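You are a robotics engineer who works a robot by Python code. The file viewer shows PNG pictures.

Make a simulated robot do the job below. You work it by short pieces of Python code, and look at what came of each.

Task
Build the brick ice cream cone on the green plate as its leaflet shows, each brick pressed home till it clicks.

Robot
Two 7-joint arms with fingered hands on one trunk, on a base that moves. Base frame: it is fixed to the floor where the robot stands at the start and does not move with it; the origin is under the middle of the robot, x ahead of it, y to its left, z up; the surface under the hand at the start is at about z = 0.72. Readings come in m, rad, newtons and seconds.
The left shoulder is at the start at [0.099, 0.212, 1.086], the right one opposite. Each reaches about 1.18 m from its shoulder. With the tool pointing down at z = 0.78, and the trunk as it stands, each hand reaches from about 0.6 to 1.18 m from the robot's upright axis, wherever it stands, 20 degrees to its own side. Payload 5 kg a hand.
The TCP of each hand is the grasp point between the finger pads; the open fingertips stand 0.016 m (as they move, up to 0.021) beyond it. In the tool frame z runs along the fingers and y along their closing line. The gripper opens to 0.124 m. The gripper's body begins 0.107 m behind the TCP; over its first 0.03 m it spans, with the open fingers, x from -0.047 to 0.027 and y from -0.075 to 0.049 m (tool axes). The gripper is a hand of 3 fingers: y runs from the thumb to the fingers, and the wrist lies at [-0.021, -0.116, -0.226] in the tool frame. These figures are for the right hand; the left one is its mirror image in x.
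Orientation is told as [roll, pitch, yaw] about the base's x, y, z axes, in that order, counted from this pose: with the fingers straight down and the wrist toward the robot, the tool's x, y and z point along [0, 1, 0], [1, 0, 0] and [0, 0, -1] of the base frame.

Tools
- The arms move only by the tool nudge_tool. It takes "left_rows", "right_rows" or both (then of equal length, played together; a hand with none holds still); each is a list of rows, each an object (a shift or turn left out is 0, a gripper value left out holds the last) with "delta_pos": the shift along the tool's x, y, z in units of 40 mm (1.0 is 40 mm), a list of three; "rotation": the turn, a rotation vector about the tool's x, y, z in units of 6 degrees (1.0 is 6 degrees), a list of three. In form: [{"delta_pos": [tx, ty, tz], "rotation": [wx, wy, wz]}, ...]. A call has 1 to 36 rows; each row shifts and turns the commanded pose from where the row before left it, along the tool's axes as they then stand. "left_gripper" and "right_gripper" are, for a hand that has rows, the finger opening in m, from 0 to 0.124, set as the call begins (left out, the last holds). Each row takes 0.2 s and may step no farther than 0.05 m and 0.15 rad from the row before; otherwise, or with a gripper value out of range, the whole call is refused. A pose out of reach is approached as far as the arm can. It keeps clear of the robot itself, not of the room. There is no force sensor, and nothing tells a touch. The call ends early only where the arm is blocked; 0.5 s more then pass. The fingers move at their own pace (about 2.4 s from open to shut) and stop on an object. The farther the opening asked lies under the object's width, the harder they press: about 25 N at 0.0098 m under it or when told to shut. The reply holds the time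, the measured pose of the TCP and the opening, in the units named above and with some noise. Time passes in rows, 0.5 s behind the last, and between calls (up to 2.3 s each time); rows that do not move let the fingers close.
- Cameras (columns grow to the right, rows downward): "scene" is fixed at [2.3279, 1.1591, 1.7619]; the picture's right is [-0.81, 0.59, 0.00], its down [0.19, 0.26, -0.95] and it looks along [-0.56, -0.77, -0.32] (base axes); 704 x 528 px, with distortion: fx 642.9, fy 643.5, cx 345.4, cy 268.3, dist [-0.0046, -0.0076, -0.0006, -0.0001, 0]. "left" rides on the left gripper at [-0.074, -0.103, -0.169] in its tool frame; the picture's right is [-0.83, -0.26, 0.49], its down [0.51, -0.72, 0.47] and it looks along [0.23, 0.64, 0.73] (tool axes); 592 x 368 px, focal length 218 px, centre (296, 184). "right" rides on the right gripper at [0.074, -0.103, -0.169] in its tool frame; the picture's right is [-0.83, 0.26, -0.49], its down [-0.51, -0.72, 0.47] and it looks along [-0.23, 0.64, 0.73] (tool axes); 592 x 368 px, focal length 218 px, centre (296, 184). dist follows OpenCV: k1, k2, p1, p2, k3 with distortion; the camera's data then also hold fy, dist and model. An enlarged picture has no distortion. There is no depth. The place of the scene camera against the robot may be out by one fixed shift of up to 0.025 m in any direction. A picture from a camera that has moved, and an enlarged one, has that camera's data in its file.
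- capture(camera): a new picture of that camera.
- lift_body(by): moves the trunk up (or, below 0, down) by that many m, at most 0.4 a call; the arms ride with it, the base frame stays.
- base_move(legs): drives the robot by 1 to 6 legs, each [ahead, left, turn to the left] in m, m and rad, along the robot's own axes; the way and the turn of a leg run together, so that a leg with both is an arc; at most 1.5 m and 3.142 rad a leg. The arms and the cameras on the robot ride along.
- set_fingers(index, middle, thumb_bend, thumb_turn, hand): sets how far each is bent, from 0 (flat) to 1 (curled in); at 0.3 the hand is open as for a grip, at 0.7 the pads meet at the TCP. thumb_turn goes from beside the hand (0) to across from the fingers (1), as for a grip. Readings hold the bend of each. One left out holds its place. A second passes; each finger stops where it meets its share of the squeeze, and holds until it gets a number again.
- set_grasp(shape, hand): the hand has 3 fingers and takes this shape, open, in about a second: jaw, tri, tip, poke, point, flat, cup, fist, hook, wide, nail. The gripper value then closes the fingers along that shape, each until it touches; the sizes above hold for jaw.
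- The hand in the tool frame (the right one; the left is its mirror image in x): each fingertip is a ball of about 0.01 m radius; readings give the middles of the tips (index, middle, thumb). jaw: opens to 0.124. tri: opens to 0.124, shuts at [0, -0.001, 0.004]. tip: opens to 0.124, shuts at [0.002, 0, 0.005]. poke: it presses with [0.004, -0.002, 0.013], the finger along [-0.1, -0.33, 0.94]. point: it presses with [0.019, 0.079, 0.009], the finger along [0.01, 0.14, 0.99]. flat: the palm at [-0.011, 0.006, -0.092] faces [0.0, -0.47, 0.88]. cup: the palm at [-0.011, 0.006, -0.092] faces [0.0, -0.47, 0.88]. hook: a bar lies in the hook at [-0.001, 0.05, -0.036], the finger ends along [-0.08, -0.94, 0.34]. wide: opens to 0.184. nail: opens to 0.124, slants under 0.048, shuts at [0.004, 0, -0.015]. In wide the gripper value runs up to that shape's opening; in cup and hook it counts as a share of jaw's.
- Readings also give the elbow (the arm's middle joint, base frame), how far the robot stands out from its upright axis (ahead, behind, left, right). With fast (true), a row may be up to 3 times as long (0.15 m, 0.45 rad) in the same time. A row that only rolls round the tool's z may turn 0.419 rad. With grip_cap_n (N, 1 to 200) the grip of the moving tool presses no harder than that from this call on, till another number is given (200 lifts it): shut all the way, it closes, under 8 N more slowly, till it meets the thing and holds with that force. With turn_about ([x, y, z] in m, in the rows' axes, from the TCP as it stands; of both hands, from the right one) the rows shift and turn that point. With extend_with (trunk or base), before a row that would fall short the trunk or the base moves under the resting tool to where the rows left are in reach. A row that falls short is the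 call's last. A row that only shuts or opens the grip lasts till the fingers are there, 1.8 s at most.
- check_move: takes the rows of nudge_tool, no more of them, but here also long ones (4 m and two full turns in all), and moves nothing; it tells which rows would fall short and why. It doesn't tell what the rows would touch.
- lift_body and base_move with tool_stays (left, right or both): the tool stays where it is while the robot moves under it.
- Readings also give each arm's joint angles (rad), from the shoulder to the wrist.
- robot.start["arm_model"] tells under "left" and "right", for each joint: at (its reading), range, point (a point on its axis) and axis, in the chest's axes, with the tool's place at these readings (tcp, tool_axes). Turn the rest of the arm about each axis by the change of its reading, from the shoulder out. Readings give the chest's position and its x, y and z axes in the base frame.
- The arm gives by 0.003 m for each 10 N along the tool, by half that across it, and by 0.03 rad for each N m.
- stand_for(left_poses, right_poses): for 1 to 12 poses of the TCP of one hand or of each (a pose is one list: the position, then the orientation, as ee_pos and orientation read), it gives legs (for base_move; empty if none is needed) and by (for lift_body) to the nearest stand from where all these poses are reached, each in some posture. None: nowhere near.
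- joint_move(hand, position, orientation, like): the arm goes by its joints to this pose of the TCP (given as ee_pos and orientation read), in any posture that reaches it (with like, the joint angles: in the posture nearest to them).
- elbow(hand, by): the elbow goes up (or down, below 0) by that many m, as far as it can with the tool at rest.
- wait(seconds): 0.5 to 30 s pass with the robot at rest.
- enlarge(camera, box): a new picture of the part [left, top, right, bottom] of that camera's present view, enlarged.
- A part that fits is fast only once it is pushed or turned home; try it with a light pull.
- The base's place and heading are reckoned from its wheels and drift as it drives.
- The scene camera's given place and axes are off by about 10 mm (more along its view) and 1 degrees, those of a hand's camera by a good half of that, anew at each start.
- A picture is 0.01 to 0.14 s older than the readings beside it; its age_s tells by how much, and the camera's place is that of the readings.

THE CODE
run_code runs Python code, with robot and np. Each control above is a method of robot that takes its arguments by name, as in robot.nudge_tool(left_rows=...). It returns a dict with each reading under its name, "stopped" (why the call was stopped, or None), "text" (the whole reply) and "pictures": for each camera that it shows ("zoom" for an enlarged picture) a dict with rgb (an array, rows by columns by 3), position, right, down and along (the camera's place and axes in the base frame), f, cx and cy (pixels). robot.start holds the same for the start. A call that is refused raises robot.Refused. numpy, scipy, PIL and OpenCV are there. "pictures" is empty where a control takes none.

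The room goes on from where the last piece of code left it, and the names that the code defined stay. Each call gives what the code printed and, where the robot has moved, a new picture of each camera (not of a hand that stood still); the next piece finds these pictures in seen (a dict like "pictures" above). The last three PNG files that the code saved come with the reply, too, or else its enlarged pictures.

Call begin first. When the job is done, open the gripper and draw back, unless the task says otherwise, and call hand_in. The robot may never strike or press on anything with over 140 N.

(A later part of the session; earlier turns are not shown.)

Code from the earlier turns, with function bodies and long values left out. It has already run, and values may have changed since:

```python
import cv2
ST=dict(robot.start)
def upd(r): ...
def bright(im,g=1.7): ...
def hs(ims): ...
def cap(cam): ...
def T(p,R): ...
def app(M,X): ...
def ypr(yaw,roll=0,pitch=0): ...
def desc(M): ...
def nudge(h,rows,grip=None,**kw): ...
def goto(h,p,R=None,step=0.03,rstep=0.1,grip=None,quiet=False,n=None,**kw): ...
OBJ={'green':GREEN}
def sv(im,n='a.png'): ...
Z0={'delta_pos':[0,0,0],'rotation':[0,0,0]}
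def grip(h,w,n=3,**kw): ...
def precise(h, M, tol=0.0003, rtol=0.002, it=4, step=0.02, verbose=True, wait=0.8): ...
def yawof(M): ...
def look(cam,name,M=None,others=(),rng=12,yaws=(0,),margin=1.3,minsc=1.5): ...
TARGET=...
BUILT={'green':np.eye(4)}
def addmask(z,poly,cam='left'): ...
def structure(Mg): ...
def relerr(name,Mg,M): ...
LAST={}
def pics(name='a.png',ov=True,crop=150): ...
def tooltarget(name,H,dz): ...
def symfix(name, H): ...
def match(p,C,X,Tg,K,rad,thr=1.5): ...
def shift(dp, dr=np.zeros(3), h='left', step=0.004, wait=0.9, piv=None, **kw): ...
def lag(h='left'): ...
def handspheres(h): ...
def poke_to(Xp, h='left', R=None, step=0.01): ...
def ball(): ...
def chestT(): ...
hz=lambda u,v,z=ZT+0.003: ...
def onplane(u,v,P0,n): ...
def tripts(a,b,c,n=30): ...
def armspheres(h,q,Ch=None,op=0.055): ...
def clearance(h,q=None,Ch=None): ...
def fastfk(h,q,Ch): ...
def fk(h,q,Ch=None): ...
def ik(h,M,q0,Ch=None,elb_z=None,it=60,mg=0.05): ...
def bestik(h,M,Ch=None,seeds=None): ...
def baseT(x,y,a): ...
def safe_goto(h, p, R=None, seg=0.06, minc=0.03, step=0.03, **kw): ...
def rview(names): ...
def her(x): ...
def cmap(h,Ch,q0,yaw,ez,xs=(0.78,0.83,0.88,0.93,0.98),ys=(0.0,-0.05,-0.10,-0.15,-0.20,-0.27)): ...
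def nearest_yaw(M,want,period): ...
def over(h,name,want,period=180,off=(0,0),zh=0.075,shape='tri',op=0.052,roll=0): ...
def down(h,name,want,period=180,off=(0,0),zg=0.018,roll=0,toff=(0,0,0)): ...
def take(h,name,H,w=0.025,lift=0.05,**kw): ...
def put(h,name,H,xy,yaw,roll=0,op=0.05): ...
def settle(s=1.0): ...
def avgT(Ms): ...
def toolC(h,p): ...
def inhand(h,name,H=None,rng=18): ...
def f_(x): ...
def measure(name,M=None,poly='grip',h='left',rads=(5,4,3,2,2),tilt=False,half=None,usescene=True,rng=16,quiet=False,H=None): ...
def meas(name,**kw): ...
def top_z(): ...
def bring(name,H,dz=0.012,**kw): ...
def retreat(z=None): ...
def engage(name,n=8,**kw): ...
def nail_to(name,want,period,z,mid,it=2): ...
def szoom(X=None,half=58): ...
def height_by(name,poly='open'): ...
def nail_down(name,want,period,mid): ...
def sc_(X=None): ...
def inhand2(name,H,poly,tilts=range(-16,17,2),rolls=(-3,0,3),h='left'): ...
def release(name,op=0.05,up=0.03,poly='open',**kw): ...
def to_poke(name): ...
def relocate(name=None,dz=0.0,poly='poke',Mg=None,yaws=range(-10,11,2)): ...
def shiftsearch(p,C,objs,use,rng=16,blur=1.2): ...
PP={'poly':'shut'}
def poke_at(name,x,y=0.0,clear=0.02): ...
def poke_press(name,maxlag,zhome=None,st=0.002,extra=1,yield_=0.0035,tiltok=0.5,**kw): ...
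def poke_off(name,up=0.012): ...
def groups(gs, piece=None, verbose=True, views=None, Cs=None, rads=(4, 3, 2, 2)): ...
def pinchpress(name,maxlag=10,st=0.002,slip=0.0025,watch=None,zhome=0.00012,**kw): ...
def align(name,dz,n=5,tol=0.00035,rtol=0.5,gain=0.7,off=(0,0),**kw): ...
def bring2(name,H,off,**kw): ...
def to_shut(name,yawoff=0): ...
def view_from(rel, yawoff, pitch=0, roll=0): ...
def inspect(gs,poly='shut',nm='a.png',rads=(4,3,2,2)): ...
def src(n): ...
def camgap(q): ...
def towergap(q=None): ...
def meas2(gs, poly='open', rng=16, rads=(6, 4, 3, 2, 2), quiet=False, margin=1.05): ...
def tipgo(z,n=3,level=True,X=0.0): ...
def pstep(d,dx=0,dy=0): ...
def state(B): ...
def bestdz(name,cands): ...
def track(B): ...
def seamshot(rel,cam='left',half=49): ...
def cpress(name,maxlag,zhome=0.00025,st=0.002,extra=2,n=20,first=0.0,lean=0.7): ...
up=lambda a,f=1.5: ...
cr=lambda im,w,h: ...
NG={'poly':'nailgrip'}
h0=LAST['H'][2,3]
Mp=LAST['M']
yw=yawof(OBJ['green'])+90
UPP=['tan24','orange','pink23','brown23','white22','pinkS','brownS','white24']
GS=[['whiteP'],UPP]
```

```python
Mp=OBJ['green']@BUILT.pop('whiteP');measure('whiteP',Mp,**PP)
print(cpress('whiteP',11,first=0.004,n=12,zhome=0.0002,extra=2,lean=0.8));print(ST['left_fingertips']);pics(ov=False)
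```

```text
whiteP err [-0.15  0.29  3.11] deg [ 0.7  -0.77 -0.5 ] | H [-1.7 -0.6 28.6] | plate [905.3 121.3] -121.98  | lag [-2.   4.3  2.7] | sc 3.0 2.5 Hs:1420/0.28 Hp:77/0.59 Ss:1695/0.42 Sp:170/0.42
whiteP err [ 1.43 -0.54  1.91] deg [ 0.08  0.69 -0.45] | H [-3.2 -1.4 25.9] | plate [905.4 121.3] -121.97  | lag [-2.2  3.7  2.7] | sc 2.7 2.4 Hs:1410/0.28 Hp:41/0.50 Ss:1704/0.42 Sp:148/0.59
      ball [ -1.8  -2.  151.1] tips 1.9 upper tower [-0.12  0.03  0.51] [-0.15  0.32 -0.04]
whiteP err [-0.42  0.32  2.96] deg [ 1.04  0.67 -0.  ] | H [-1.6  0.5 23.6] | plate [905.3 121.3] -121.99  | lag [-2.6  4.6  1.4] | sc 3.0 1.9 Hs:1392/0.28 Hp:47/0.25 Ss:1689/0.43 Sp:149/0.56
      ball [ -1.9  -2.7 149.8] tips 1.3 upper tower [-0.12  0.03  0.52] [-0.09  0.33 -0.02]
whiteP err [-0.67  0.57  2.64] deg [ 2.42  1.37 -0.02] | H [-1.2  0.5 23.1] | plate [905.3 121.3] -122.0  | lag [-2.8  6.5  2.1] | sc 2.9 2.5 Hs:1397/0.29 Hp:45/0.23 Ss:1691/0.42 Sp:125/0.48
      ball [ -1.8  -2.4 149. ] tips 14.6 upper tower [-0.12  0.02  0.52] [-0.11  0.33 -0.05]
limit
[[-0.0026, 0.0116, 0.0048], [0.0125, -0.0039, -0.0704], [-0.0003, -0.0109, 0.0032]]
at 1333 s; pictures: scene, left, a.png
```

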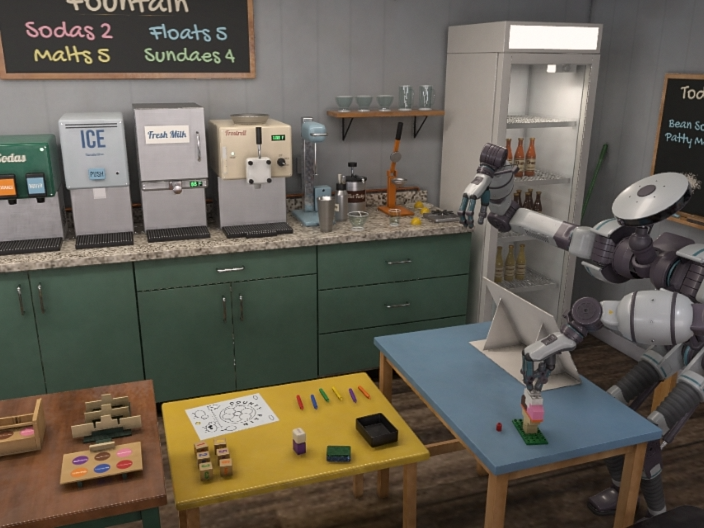

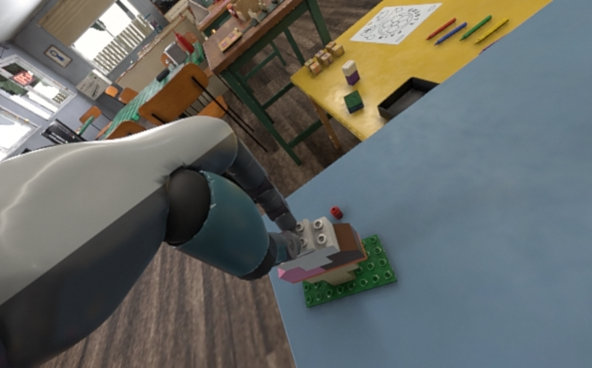

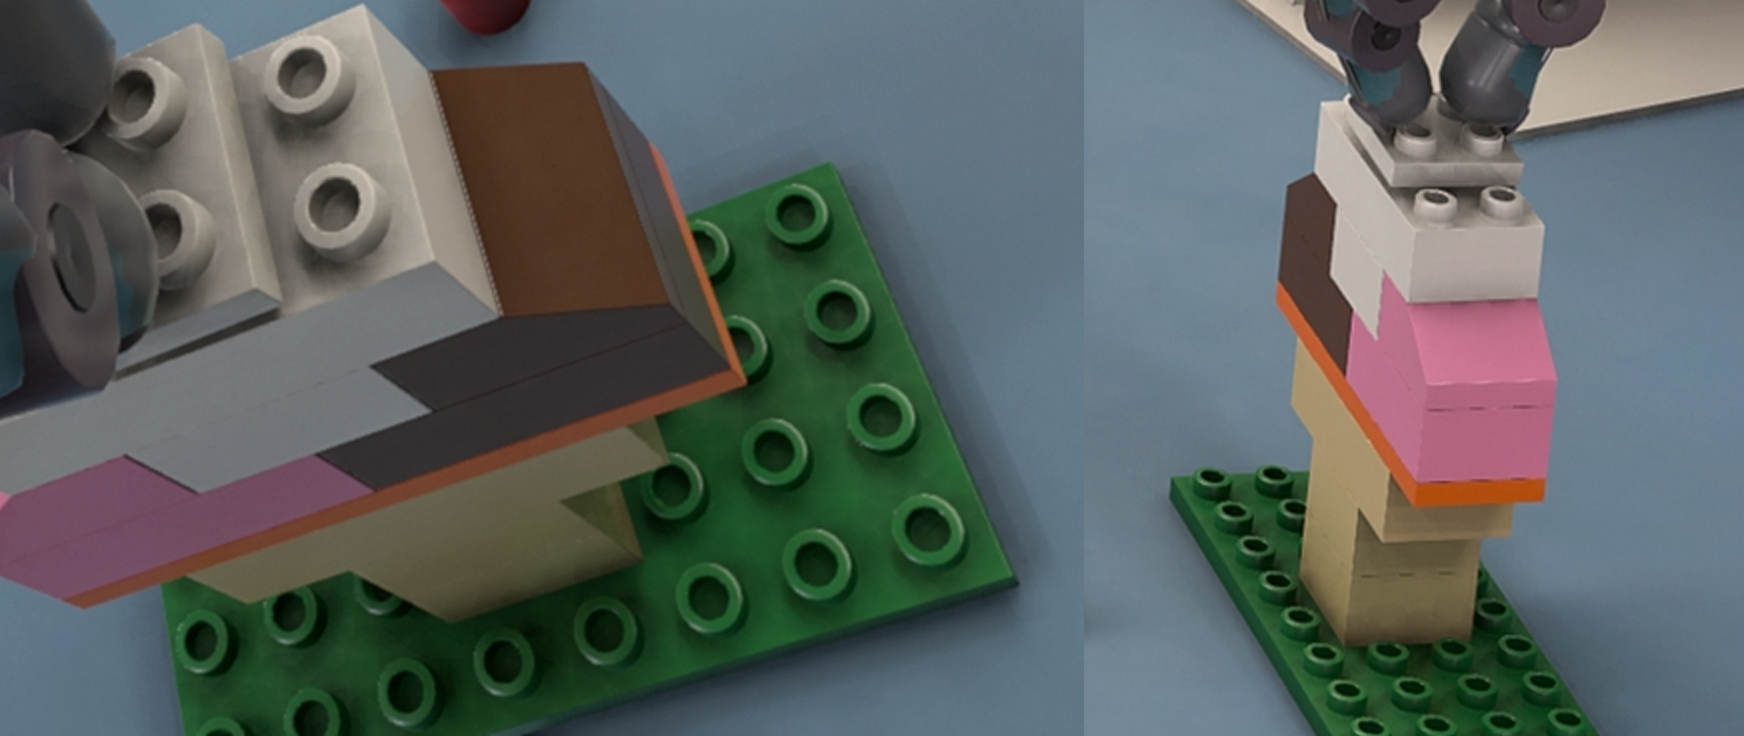

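```python
def cpress2(name,maxlag,zhome=0.00025,st=0.002,extra=2,n=20,lean=0.8,poly='shut',idx=[0,2]):
    up_=['tan24']+[k for k in BUILT if k not in('green','tanA','tanB','tan24')]
    t0=np.array(ST['left_fingertips'])[idx];nh=0
    for i in range(n):
        shift([0,0,-st],step=0.001,wait=0.5);dp,dr=measure(name,LAST['M'],poly=poly);dt=np.array(ST['left_fingertips'])[idx]-t0
        a,b=groups([up_],name,verbose=False)[0]
        print('      ball',(ball()*1000).round(1),'tips',round(np.abs(dt).max()*1000,1),'upper tower',a.round(2),b.round(2))
        if lag()[2]<-maxlag or min(LAST['sc'])<1.0 or np.degrees(np.abs(dr[:2]).max())>7 or np.abs(dt).max()>0.004: return 'limit'
        if np.abs(b[:2]).max()>lean: return 'lean'
        if dp[2]<zhome:
            nh+=1
            if nh>extra: return 'home'
print(cpress2('whiteP',9,n=7));print(ST['left_fingertips']);pics(ov=False)
```

```text
whiteP err [-0.89  0.71  2.03] deg [3.25 2.23 0.18] | H [-0.7  0.9 23.3] | plate [905.3 121.3] -121.99  | lag [-3.4  5.7 -0.8] | sc 3.0 2.5 Hs:1403/0.28 Hp:42/0.40 Ss:1701/0.43 Sp:138/0.59
      ball [ -1.4  -2.5 148.6] tips 0.3 upper tower [-0.13  0.04  0.51] [-0.13  0.33 -0.04]
whiteP err [-1.01  0.84  1.15] deg [3.34 2.81 0.15] | H [-0.4  1.1 23.3] | plate [905.3 121.3] -121.99  | lag [-2.9  5.8 -1.2] | sc 3.0 2.6 Hs:1389/0.29 Hp:35/0.51 Ss:1696/0.42 Sp:126/0.52
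      ball [ -1.2  -2.6 147.6] tips 0.3 upper tower [-0.13  0.06  0.52] [-0.14  0.31 -0.04]
whiteP err [-0.82  0.72  0.32] deg [2.53 3.51 0.16] | H [-0.4  1.1 23. ] | plate [905.3 121.3] -122.0  | lag [-4.5  6.1 -2.5] | sc 3.0 2.6 Hs:1389/0.28 Hp:22/0.19 Ss:1700/0.41 Sp:131/0.48
      ball [ -1.   -2.7 146.5] tips 0.5 upper tower [-0.14  0.06  0.5 ] [-0.16  0.26 -0.04]
whiteP err [-0.8   0.75  0.32] deg [2.56 3.47 0.18] | H [-0.2  1.5 23.1] | plate [905.4 121.3] -122.0  | lag [-4.   6.8 -4.5] | sc 3.0 2.4 Hs:1404/0.28 Hp:18/0.09 Ss:1698/0.42 Sp:130/0.42
      ball [ -0.8  -3.  146.6] tips 0.5 upper tower [-0.14  0.05  0.5 ] [-0.16  0.29 -0.05]
whiteP err [-0.4   0.7   0.01] deg [ 1.37  1.7  -0.22] | H [ 0.4  1.7 23.2] | plate [905.5 121.3] -122.0  | lag [-4.9  5.8 -6.6] | sc 3.0 2.2 Hs:1401/0.29 Hp:14/0.11 Ss:1697/0.38 Sp:127/0.56
      ball [  0.3  -3.2 146.3] tips 1.4 upper tower [-0.26  0.15  0.46] [-0.26  0.16 -0.05]
whiteP err [-0.41  0.68 -0.13] deg [ 1.02  1.64 -0.08] | H [ 0.2  1.4 22.6] | plate [905.5 121.3] -122.0  | lag [-4.3  6.3 -7.8] | sc 2.9 3.2 Hs:1392/0.30 Hp:15/0.08 Ss:1692/0.38 Sp:118/0.51
      ball [  0.1  -3.  145.7] tips 1.2 upper tower [-0.23  0.15  0.45] [-0.24  0.18 -0.05]
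whiteP err [-0.4  0.7 -0.1] deg [ 1.16  1.65 -0.22] | H [ 0.5  2.2 22.9] | plate [905.5 121.2] -122.01  | lag [-4.6  6.  -9.9] | sc 2.8 3.3 Hs:1389/0.29 Hp:13/0.07 Ss:1673/0.37 Sp:118/0.63
      ball [  0.4  -3.8 145.9] tips 1.8 upper tower [-0.24  0.16  0.44] [-0.23  0.18 -0.05]
limit
[[-0.003, 0.0121, 0.0044], [0.0128, -0.0024, -0.0712], [0.0015, -0.0092, 0.0017]]
at 1342 s; pictures: scene, left, a.png
```

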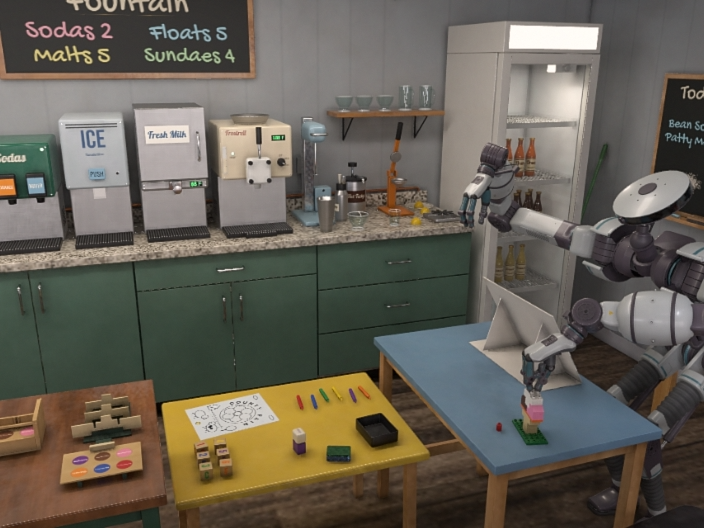

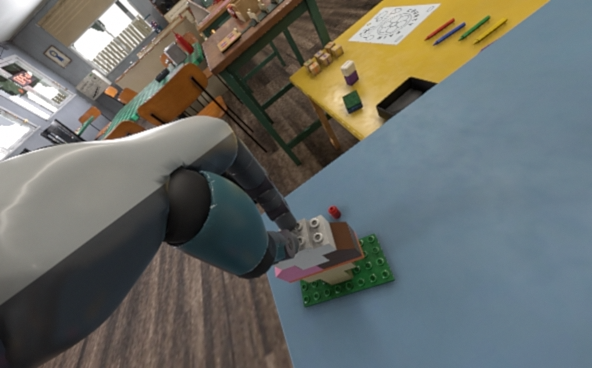

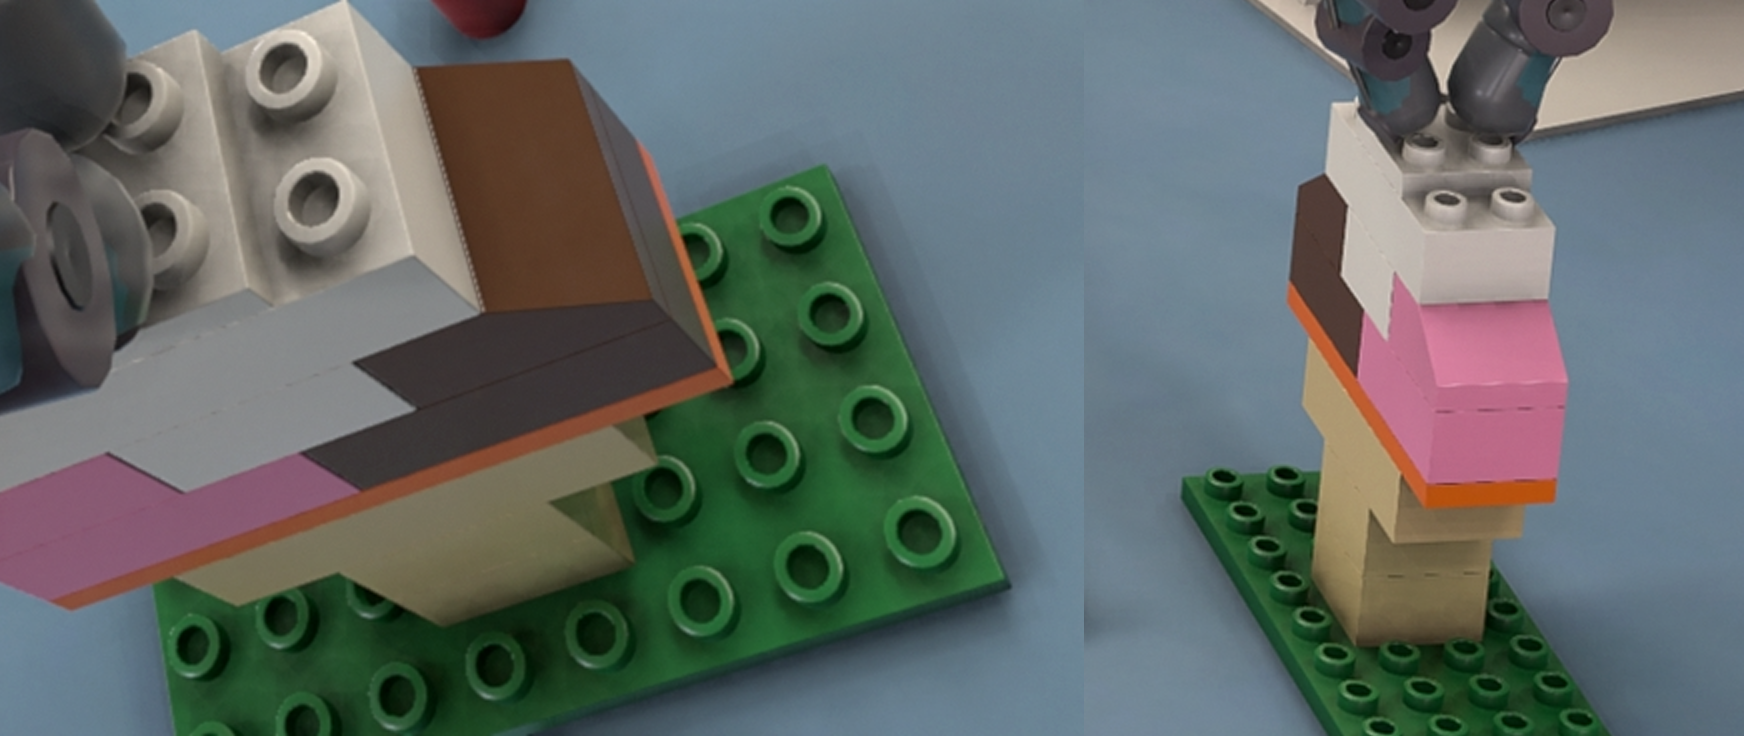

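```python
l=max(0,-lag()[2]/1000);shift([0,0,l+0.006],step=0.002,wait=0.4);shift([0,0,0.03],step=0.006,wait=0.3)
grip('left',0.045,4);goto('left',app(OBJ['green'],[-0.012,0.0,0.185]),ypr(yawof(OBJ['green'])+90),quiet=True);settle(0.7)
dp,dr=measure('whiteP',OBJ['green']@TARGET['whiteP'],poly='open')
a=seamshot([0,-0.016,0.125]);b=seamshot([0,0,0.1],'right');c=seamshot([0,0,0.1],'scene',58)
sv(up(a,2),'a.png');sv(hs([up(cr(b,130,170),3),up(cr(c,130,170),3)]),'b.png')
```

```text
whiteP err [0.33 0.6  1.12] deg [ 0.43  0.73 -1.62] | H [-7.9  6.4 53.3] | plate [905.7 121.5] -125.8  | lag [-2.8  5.5  3.4] | sc 0.7 2.0 Hs:964/0.87 Hp:203/0.23 Ss:1730/0.41 Sp:139/0.96
at 1350 s; pictures: scene, left, a.png, b.png
```

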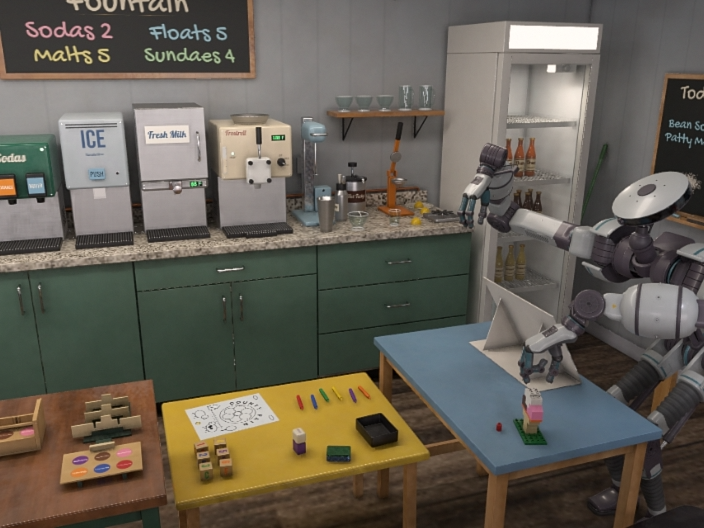

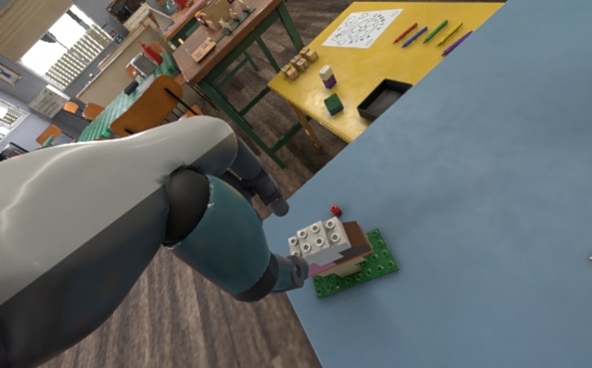

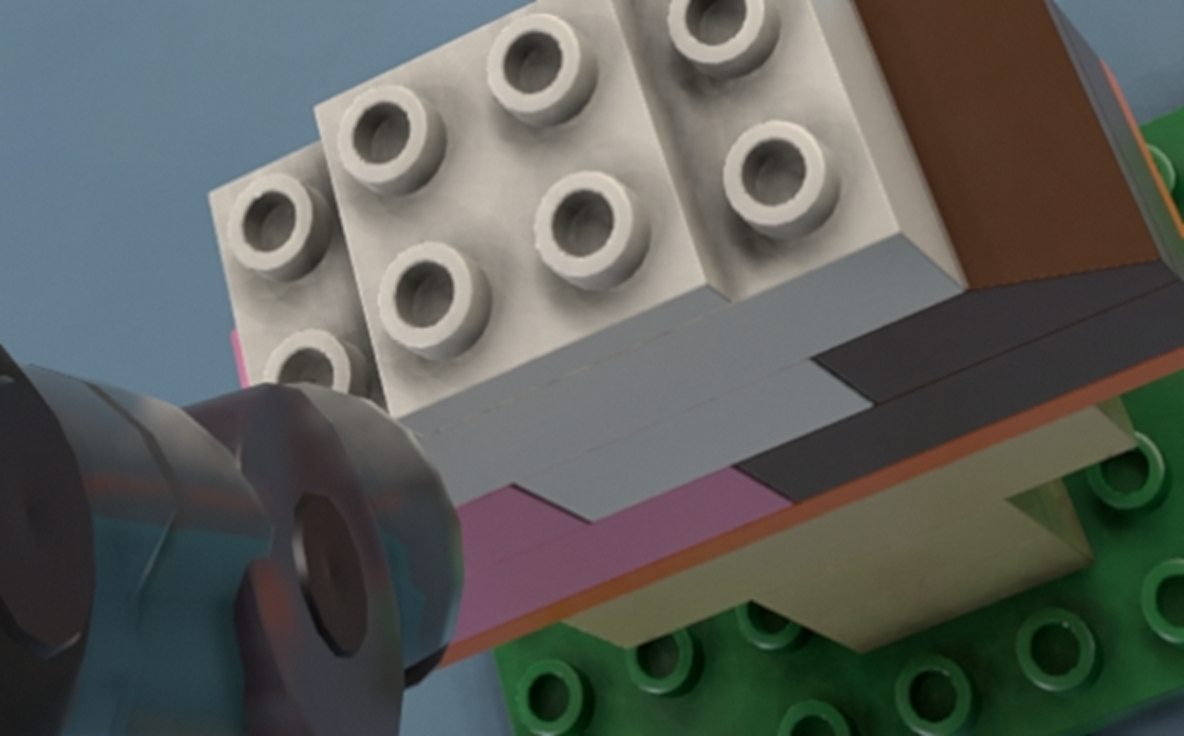

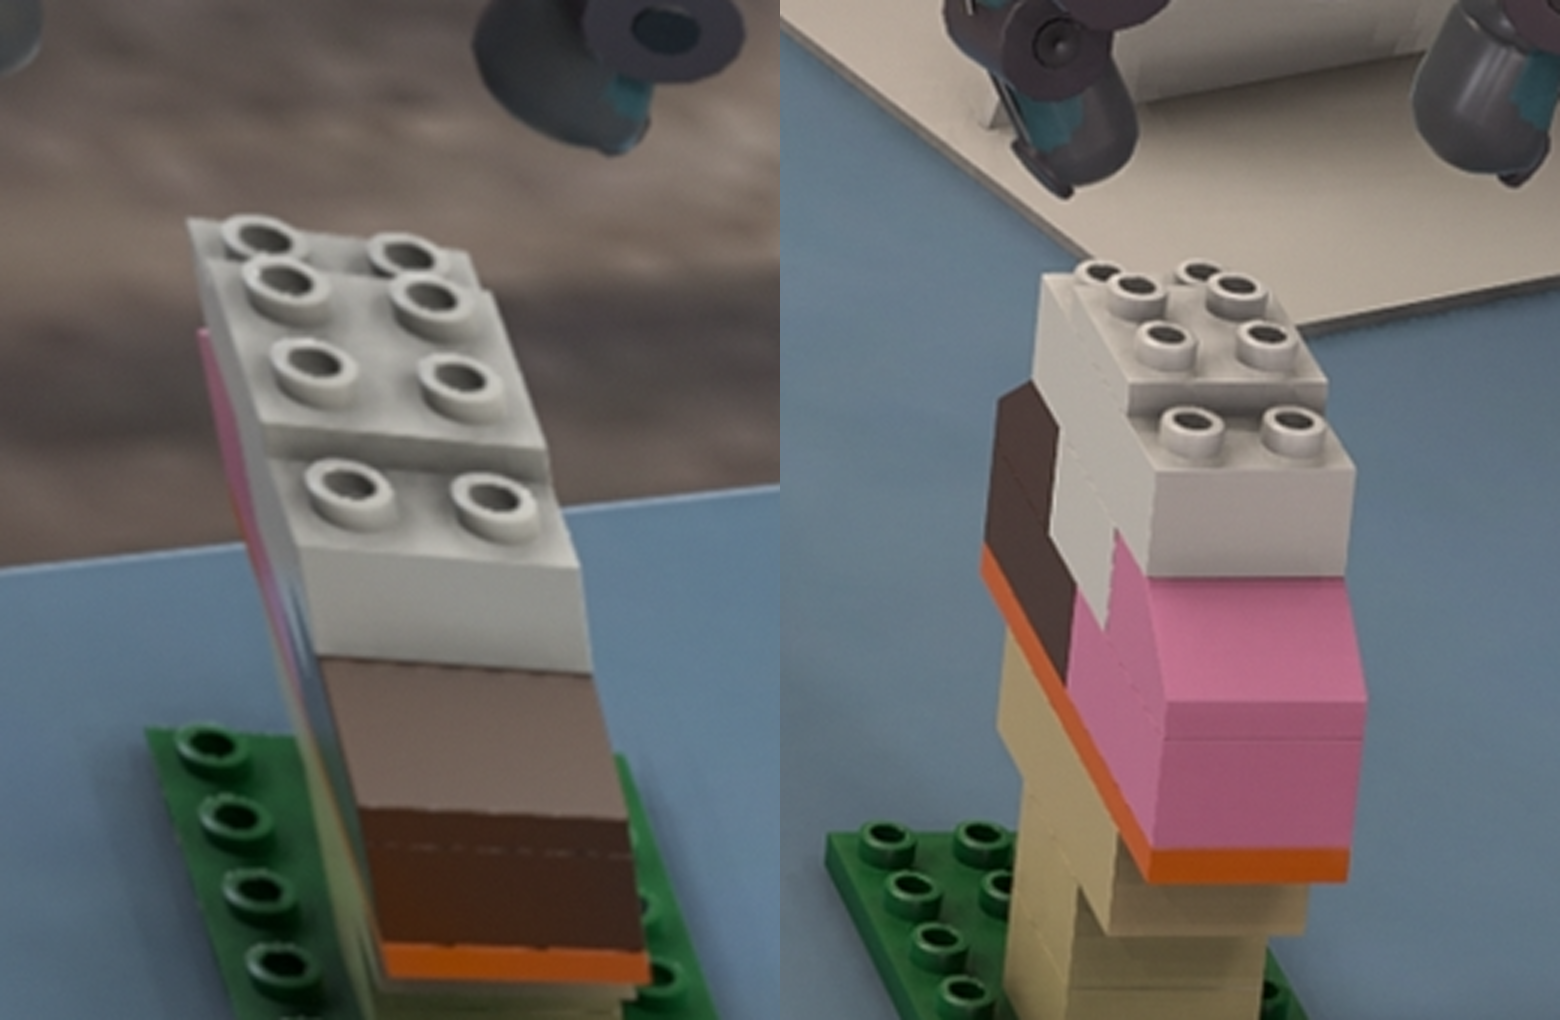

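```python
BUILT['whiteP']=TARGET['whiteP']
relocate(None,poly='open',yaws=range(-6,7,1))
GS=[['whiteP'],UPP];B=meas2(GS,poly='open');B=meas2(GS,poly='open');pics()
s0=robot.start['pictures']['scene']['rgb'];s1=cap('scene')['rgb']
sv(hs([up(s0[270:480,380:670],3),up(s1[270:480,380:670],3)]),'b.png')
```

```text
relocate 5.24 [905.2  122.75 720.3 ] [  -0.      0.   -125.76]
plate [906.  121.9] -125.92 lag [-2.8  5.4  3.4] sc 2.8 tips [[-9.5, 25.5, 175.8], [-19.5, -11.5, 237.2], [-6.0, -39.3, 178.2]] op 0.0435
      whiteP [-0.48  0.57  0.46] [0.02 0.4  0.04]
      tan24 [-0.32  0.07  0.62] [-0.2   0.03 -0.03]
plate [906.  121.9] -125.92 lag [-2.8  5.4  3.4] sc 2.8 tips [[-9.4, 25.5, 175.8], [-19.4, -11.5, 237.2], [-6.0, -39.3, 178.2]] op 0.0435
      whiteP [-0.45  0.57  0.43] [0.02 0.42 0.03]
      tan24 [-0.32  0.07  0.59] [-0.19  0.05 -0.03]
at 1350 s; pictures: a.png, b.png
```

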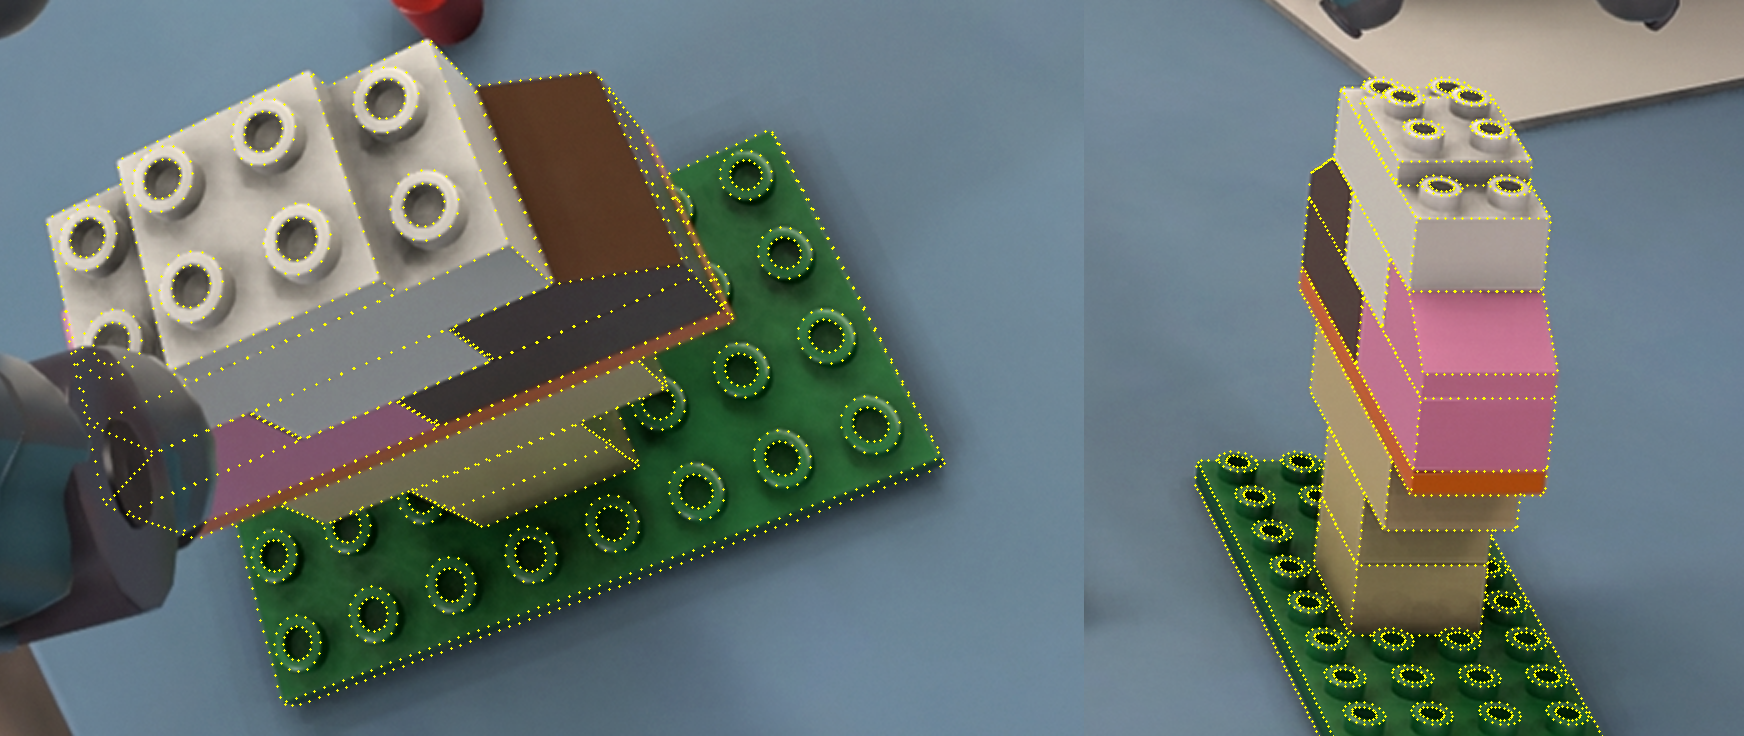

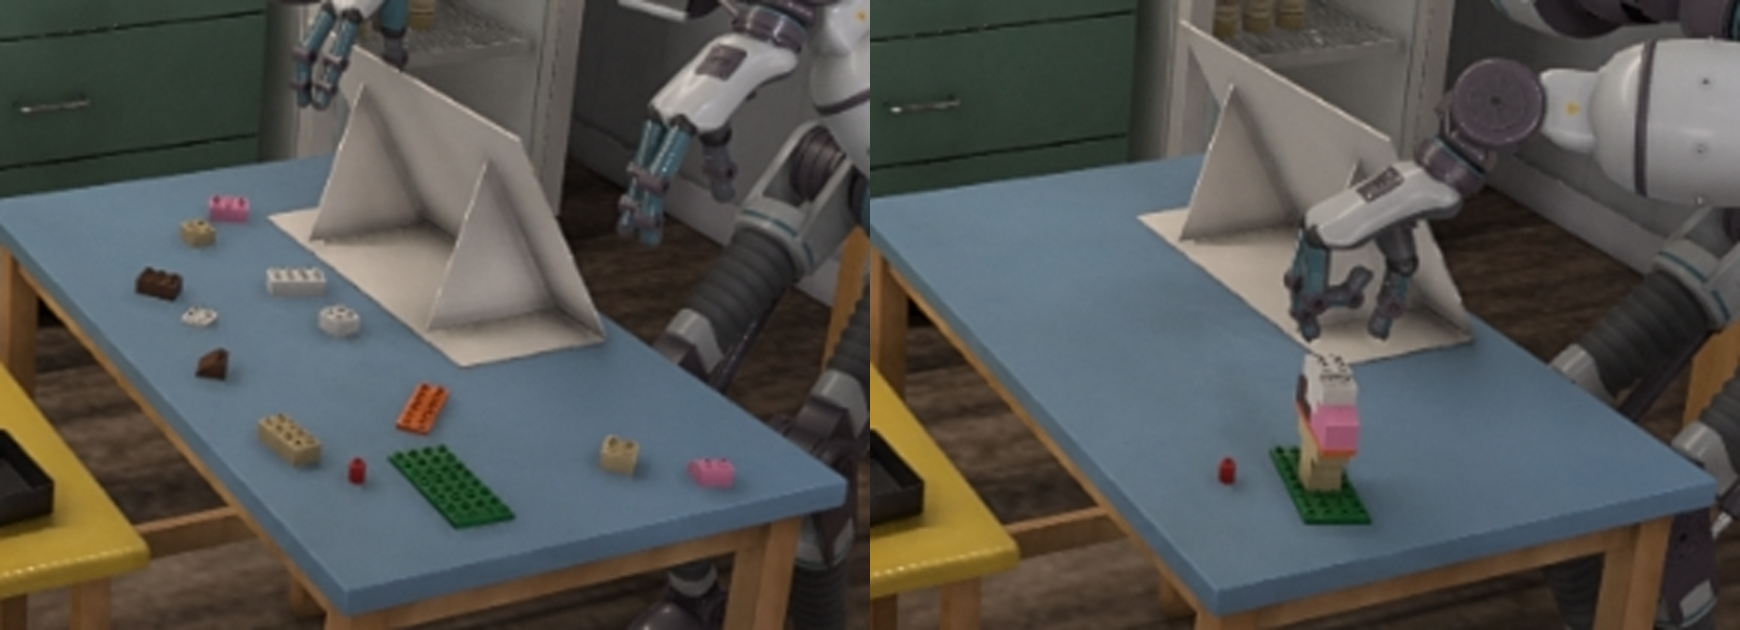

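```python
import os,glob
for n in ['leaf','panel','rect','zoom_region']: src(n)
fs=sorted(glob.glob('*.png'),key=os.path.getmtime);print(os.getcwd(),[f for f in fs if not f[0].isdigit()][:100])
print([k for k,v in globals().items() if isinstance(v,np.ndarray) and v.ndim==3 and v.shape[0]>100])
print(desc(TARGET['red']))
```

```text
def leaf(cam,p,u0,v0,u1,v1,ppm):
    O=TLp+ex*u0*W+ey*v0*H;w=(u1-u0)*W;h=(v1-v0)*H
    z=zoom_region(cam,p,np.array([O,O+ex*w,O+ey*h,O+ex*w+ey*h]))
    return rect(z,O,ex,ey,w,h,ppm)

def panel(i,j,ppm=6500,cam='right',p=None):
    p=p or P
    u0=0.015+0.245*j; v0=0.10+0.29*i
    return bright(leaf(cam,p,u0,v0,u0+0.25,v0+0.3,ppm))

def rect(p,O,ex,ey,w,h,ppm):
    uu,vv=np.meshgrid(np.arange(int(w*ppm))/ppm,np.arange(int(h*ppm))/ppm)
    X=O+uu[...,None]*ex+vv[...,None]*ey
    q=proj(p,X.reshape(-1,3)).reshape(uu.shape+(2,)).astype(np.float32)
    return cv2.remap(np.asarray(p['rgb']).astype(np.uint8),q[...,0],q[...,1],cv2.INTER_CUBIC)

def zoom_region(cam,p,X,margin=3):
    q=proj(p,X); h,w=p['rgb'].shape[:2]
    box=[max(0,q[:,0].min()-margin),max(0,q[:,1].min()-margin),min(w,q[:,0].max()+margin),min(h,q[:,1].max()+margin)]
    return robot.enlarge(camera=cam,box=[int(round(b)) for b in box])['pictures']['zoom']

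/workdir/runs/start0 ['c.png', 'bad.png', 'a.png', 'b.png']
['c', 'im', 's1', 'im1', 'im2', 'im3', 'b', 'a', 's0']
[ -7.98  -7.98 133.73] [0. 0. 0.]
at 1350 s; pictures: none, as the robot has not moved
```

```python
p=cap('right');print(p['rgb'].shape)
z1=robot.enlarge(camera='right',box=[50,270,200,366])['pictures']['zoom'];z0=robot.enlarge(camera='right',box=[0,90,300,368])['pictures']['zoom']
def rot(im,ang,f):
    h,w=im.shape[:2];M=cv2.getRotationMatrix2D((w/2,h/2),ang,f);S=int(max(h,w)*f*1.05);M[:,2]+=[S/2-w/2,S*0.4-h/2];return cv2.warpAffine(np.asarray(im).astype(np.uint8),M,(S,int(S*0.8)),flags=cv2.INTER_CUBIC)
sv(bright(rot(z1['rgb'],48,2.2)),'a.png');sv(bright(rot(z0['rgb'],48,2.2)),'b.png')
```

```text
(368, 592, 3)
at 1350 s; pictures: a.png, b.png
```

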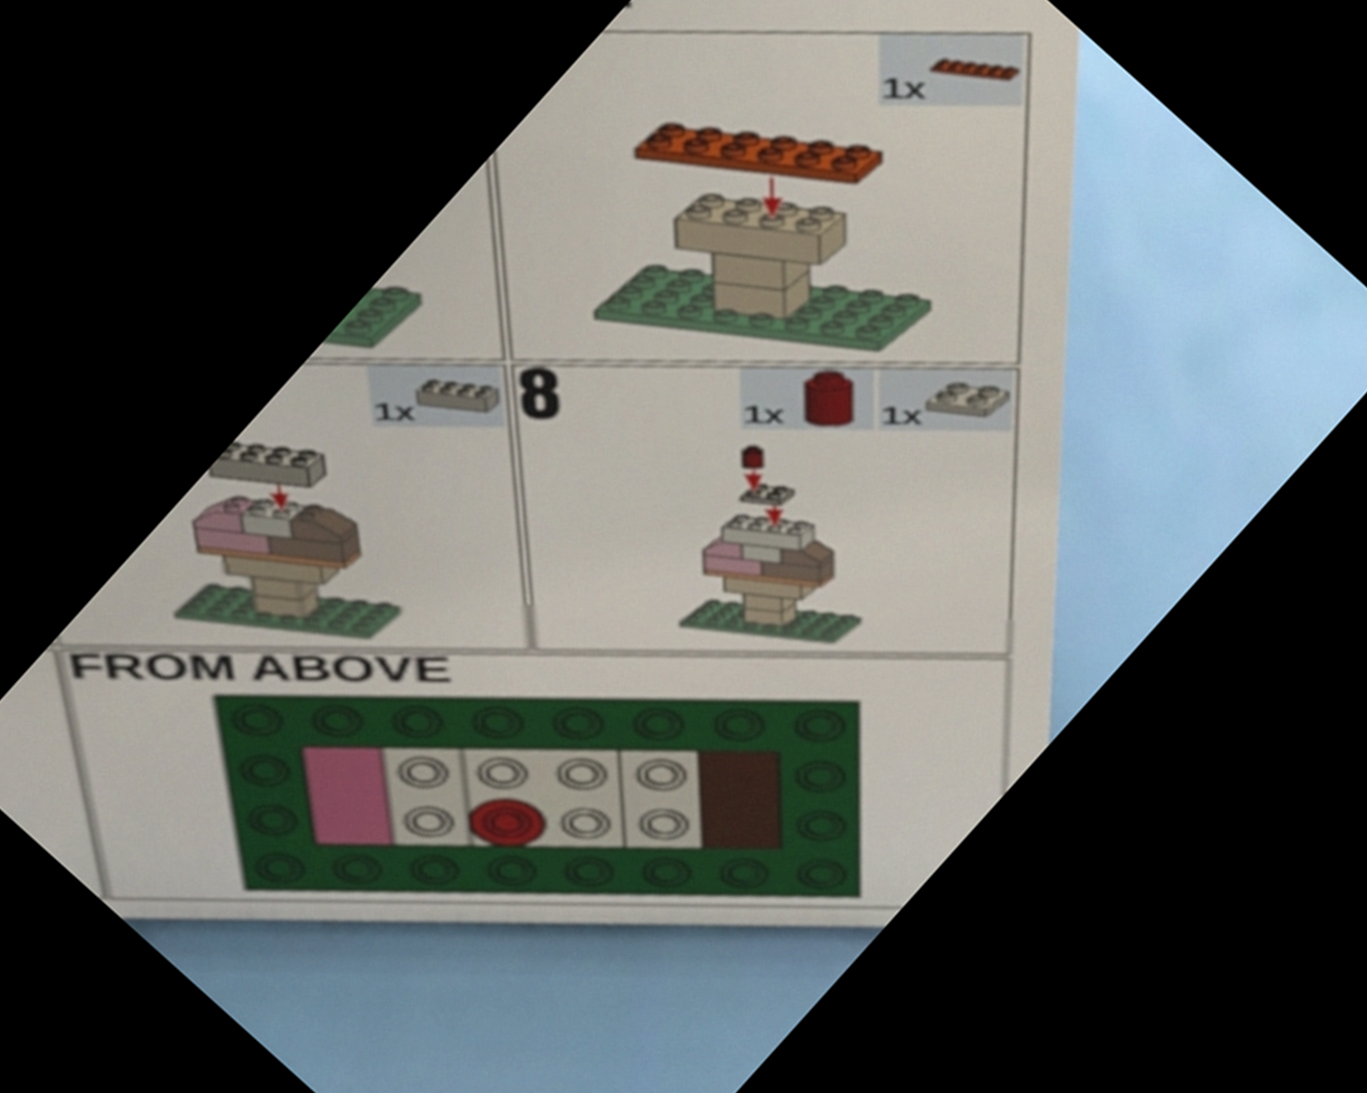

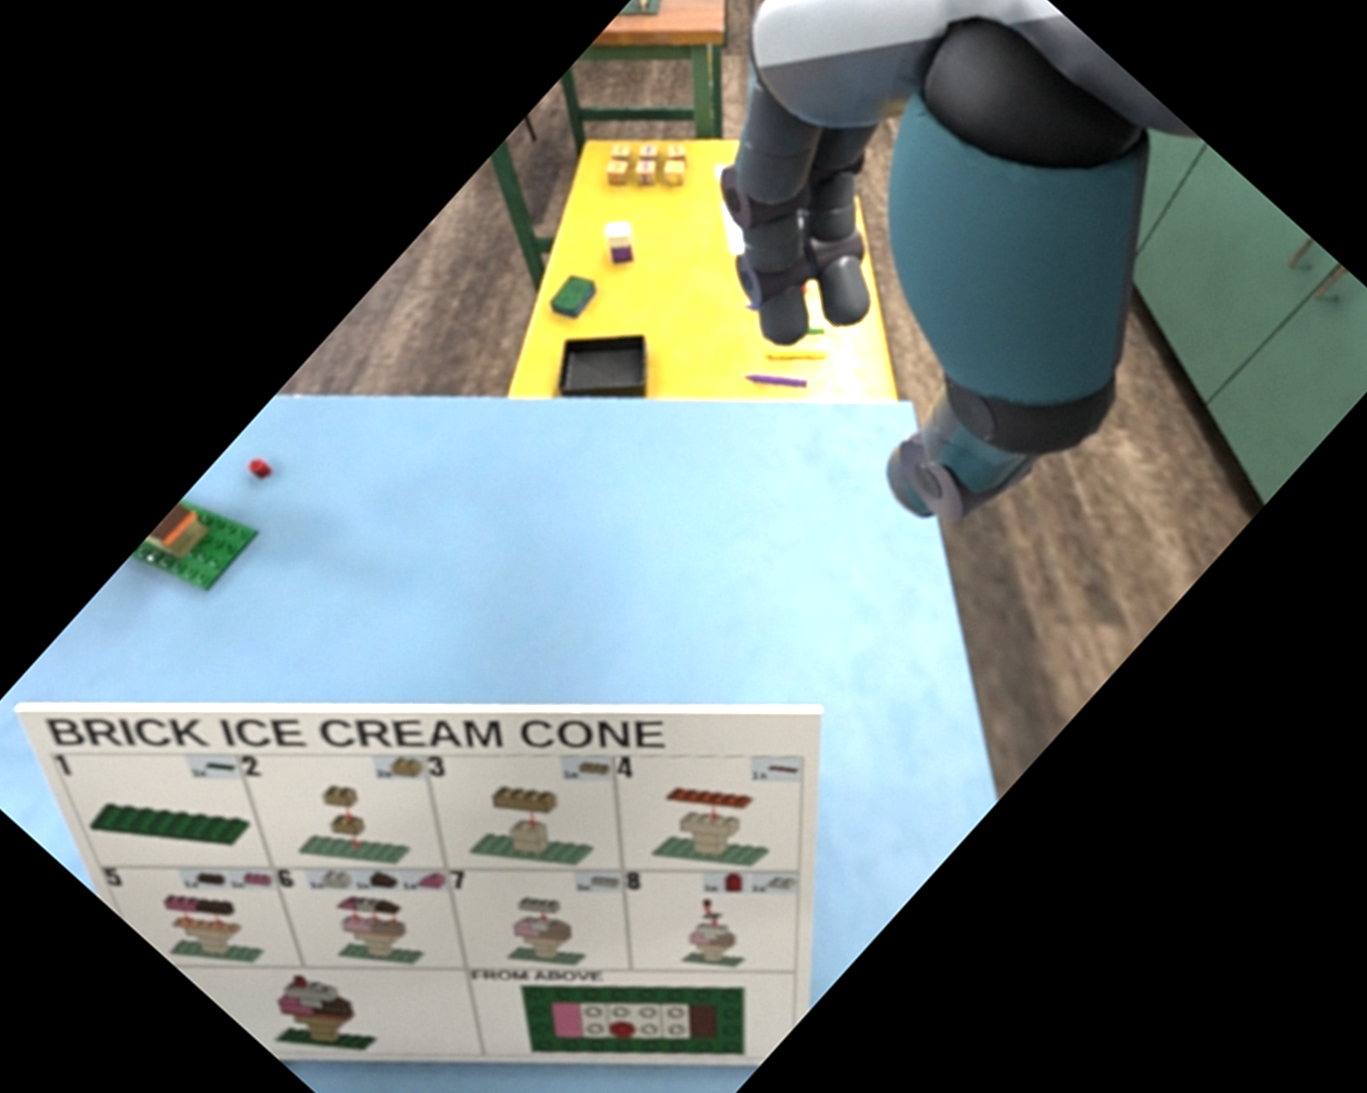

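```python
def towergap2(q):
    Gi=np.linalg.inv(OBJ['green']);out={}
    boxes=[([0,0,0.005],[0.064,0.032,0.006]),([0,0,0.035],[0.032,0.016,0.035]),([0,0,0.082],[0.048,0.016,0.02]),([0,0,0.118],[0.036,0.016,0.021])]
    for c,r,tag in armspheres('left',q):
        p=app(Gi,c);d=min(np.linalg.norm(np.maximum(np.abs(p-b0)-np.array(b1),0)) for b0,b1 in boxes)-r
        out[tag]=round(float(min(out.get(tag,9),d)),3)
    return out
q0=np.array(ST['left_joint angles']);print(ST['left_elbow'],app(np.linalg.inv(OBJ['green']),OBJ['red'][:3,3]))
for yw_ in(-110,-126,-140):
  for z in (0.80,0.738):
    q,e=ik('left',T([0.968,0.060,z],ypr(yw_)),q0,elb_z=1.12,mg=0.02);print(yw_,z,round(e,4),q.round(2),camgap(q),towergap2(q))
yp=yawof(OBJ['green'])+135
q,e=ik('left',T(app(OBJ['green'],[-0.008,-0.008,0.15]),ypr(yp)),q0,elb_z=1.1,mg=0.02);print(yp,round(e,4),q.round(2),camgap(q),clearance('left',q))
```

```text
[0.6041, 0.597, 1.1678] [0.0142 0.0867 0.    ]
-110 0.8 0.0 [ 2.31  0.75 -1.9   1.31  2.36 -1.11 -1.34] (np.float64(0.087), np.float64(0.07)) {'upper': 0.367, 'fore': 0.137, 'wrist': 0.124, 'hand': 0.054, 'palm': 0.057, 'cam': 0.083, 'fing': 0.058, 'thumb': 0.039}
-110 0.738 0.0 [ 2.32  0.7  -2.08  1.28  2.5  -1.01 -1.46] (np.float64(0.094), np.float64(0.059)) {'upper': 0.351, 'fore': 0.086, 'wrist': 0.073, 'hand': 0.025, 'palm': 0.03, 'cam': 0.026, 'fing': 0.043, 'thumb': 0.03}
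-126 0.8 0.0 [ 2.3   0.67 -1.92  1.19  2.42 -1.31 -1.6 ] (np.float64(0.077), np.float64(0.08)) {'upper': 0.339, 'fore': 0.141, 'wrist': 0.136, 'hand': 0.062, 'palm': 0.051, 'cam': 0.092, 'fing': 0.046, 'thumb': 0.053}
-126 0.738 0.0 [ 2.32  0.62 -2.11  1.16  2.56 -1.2  -1.73] (np.float64(0.088), np.float64(0.069)) {'upper': 0.323, 'fore': 0.093, 'wrist': 0.089, 'hand': 0.036, 'palm': 0.041, 'cam': 0.042, 'fing': 0.032, 'thumb': 0.041}
-140 0.8 0.0 [ 2.3   0.6  -1.94  1.1   2.43 -1.47 -1.82] (np.float64(0.076), np.float64(0.082)) {'upper': 0.315, 'fore': 0.141, 'wrist': 0.148, 'hand': 0.069, 'palm': 0.045, 'cam': 0.101, 'fing': 0.036, 'thumb': 0.065}
-140 0.738 0.0 [ 2.31  0.54 -2.14  1.06  2.58 -1.36 -1.94] (np.float64(0.087), np.float64(0.069)) {'upper': 0.299, 'fore': 0.096, 'wrist': 0.104, 'hand': 0.045, 'palm': 0.034, 'cam': 0.057, 'fing': 0.022, 'thumb': 0.051}
9.079777368556677 0.0 [ 2.23  1.01 -1.6   2.05  0.94 -1.51  1.51] (np.float64(0.112), np.float64(0.0)) {'upper': 0.38, 'fore': 0.172, 'wrist': 0.157, 'hand': 0.172, 'palm': 0.21, 'cam': 0.142, 'fing': 0.302, 'thumb': 0.213}
at 1350 s; pictures: none, as the robot has not moved
```

```python
retreat(0.92)
grip('left',0.036,2)
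safe_goto('left',[0.968,0.060,0.92],ypr(-126));print(camgap(np.array(ST['left_joint angles'])),ST['left_elbow'])
safe_goto('left',[0.968,0.060,0.80],step=0.015);settle(0.6);print(towergap2(np.array(ST['left_joint angles'])),camgap(np.array(ST['left_joint angles'])),ST['left_fingertips'])
OBJ['red'],im=look('left','red',rng=24,margin=2.0);sv(up(im,2),'a.png')
```

```text
left at [0.96   0.0599 0.9177] min clearance 0.244 elbow [0.7096, 0.4313, 1.1275] q [ 2.28  0.71 -1.62  1.23  2.27 -1.5  -1.43]
(np.float64(0.057), np.float64(0.096)) [0.7096, 0.4313, 1.1275]
left at [0.9611 0.0605 0.7954] min clearance 0.231 elbow [0.7136, 0.4267, 1.0665] q [ 2.15  0.71 -1.63  1.22  2.22 -1.39 -1.51]
{'upper': 0.32, 'fore': 0.129, 'wrist': 0.129, 'hand': 0.056, 'palm': 0.045, 'cam': 0.087, 'fing': 0.042, 'thumb': 0.048} (np.float64(0.069), np.float64(0.087)) [[-0.0024, 0.0284, 0.0052], [0.0125, -0.0036, -0.0565], [-0.0002, -0.0292, 0.0043]]
red [966.71  58.26 720.3 ] [  0.     0.   -17.26] 3.34 78 2.35 0.06 | z-free [959.7 143.2 866.6] 67.91
at 1359 s; pictures: scene, left, a.png
```

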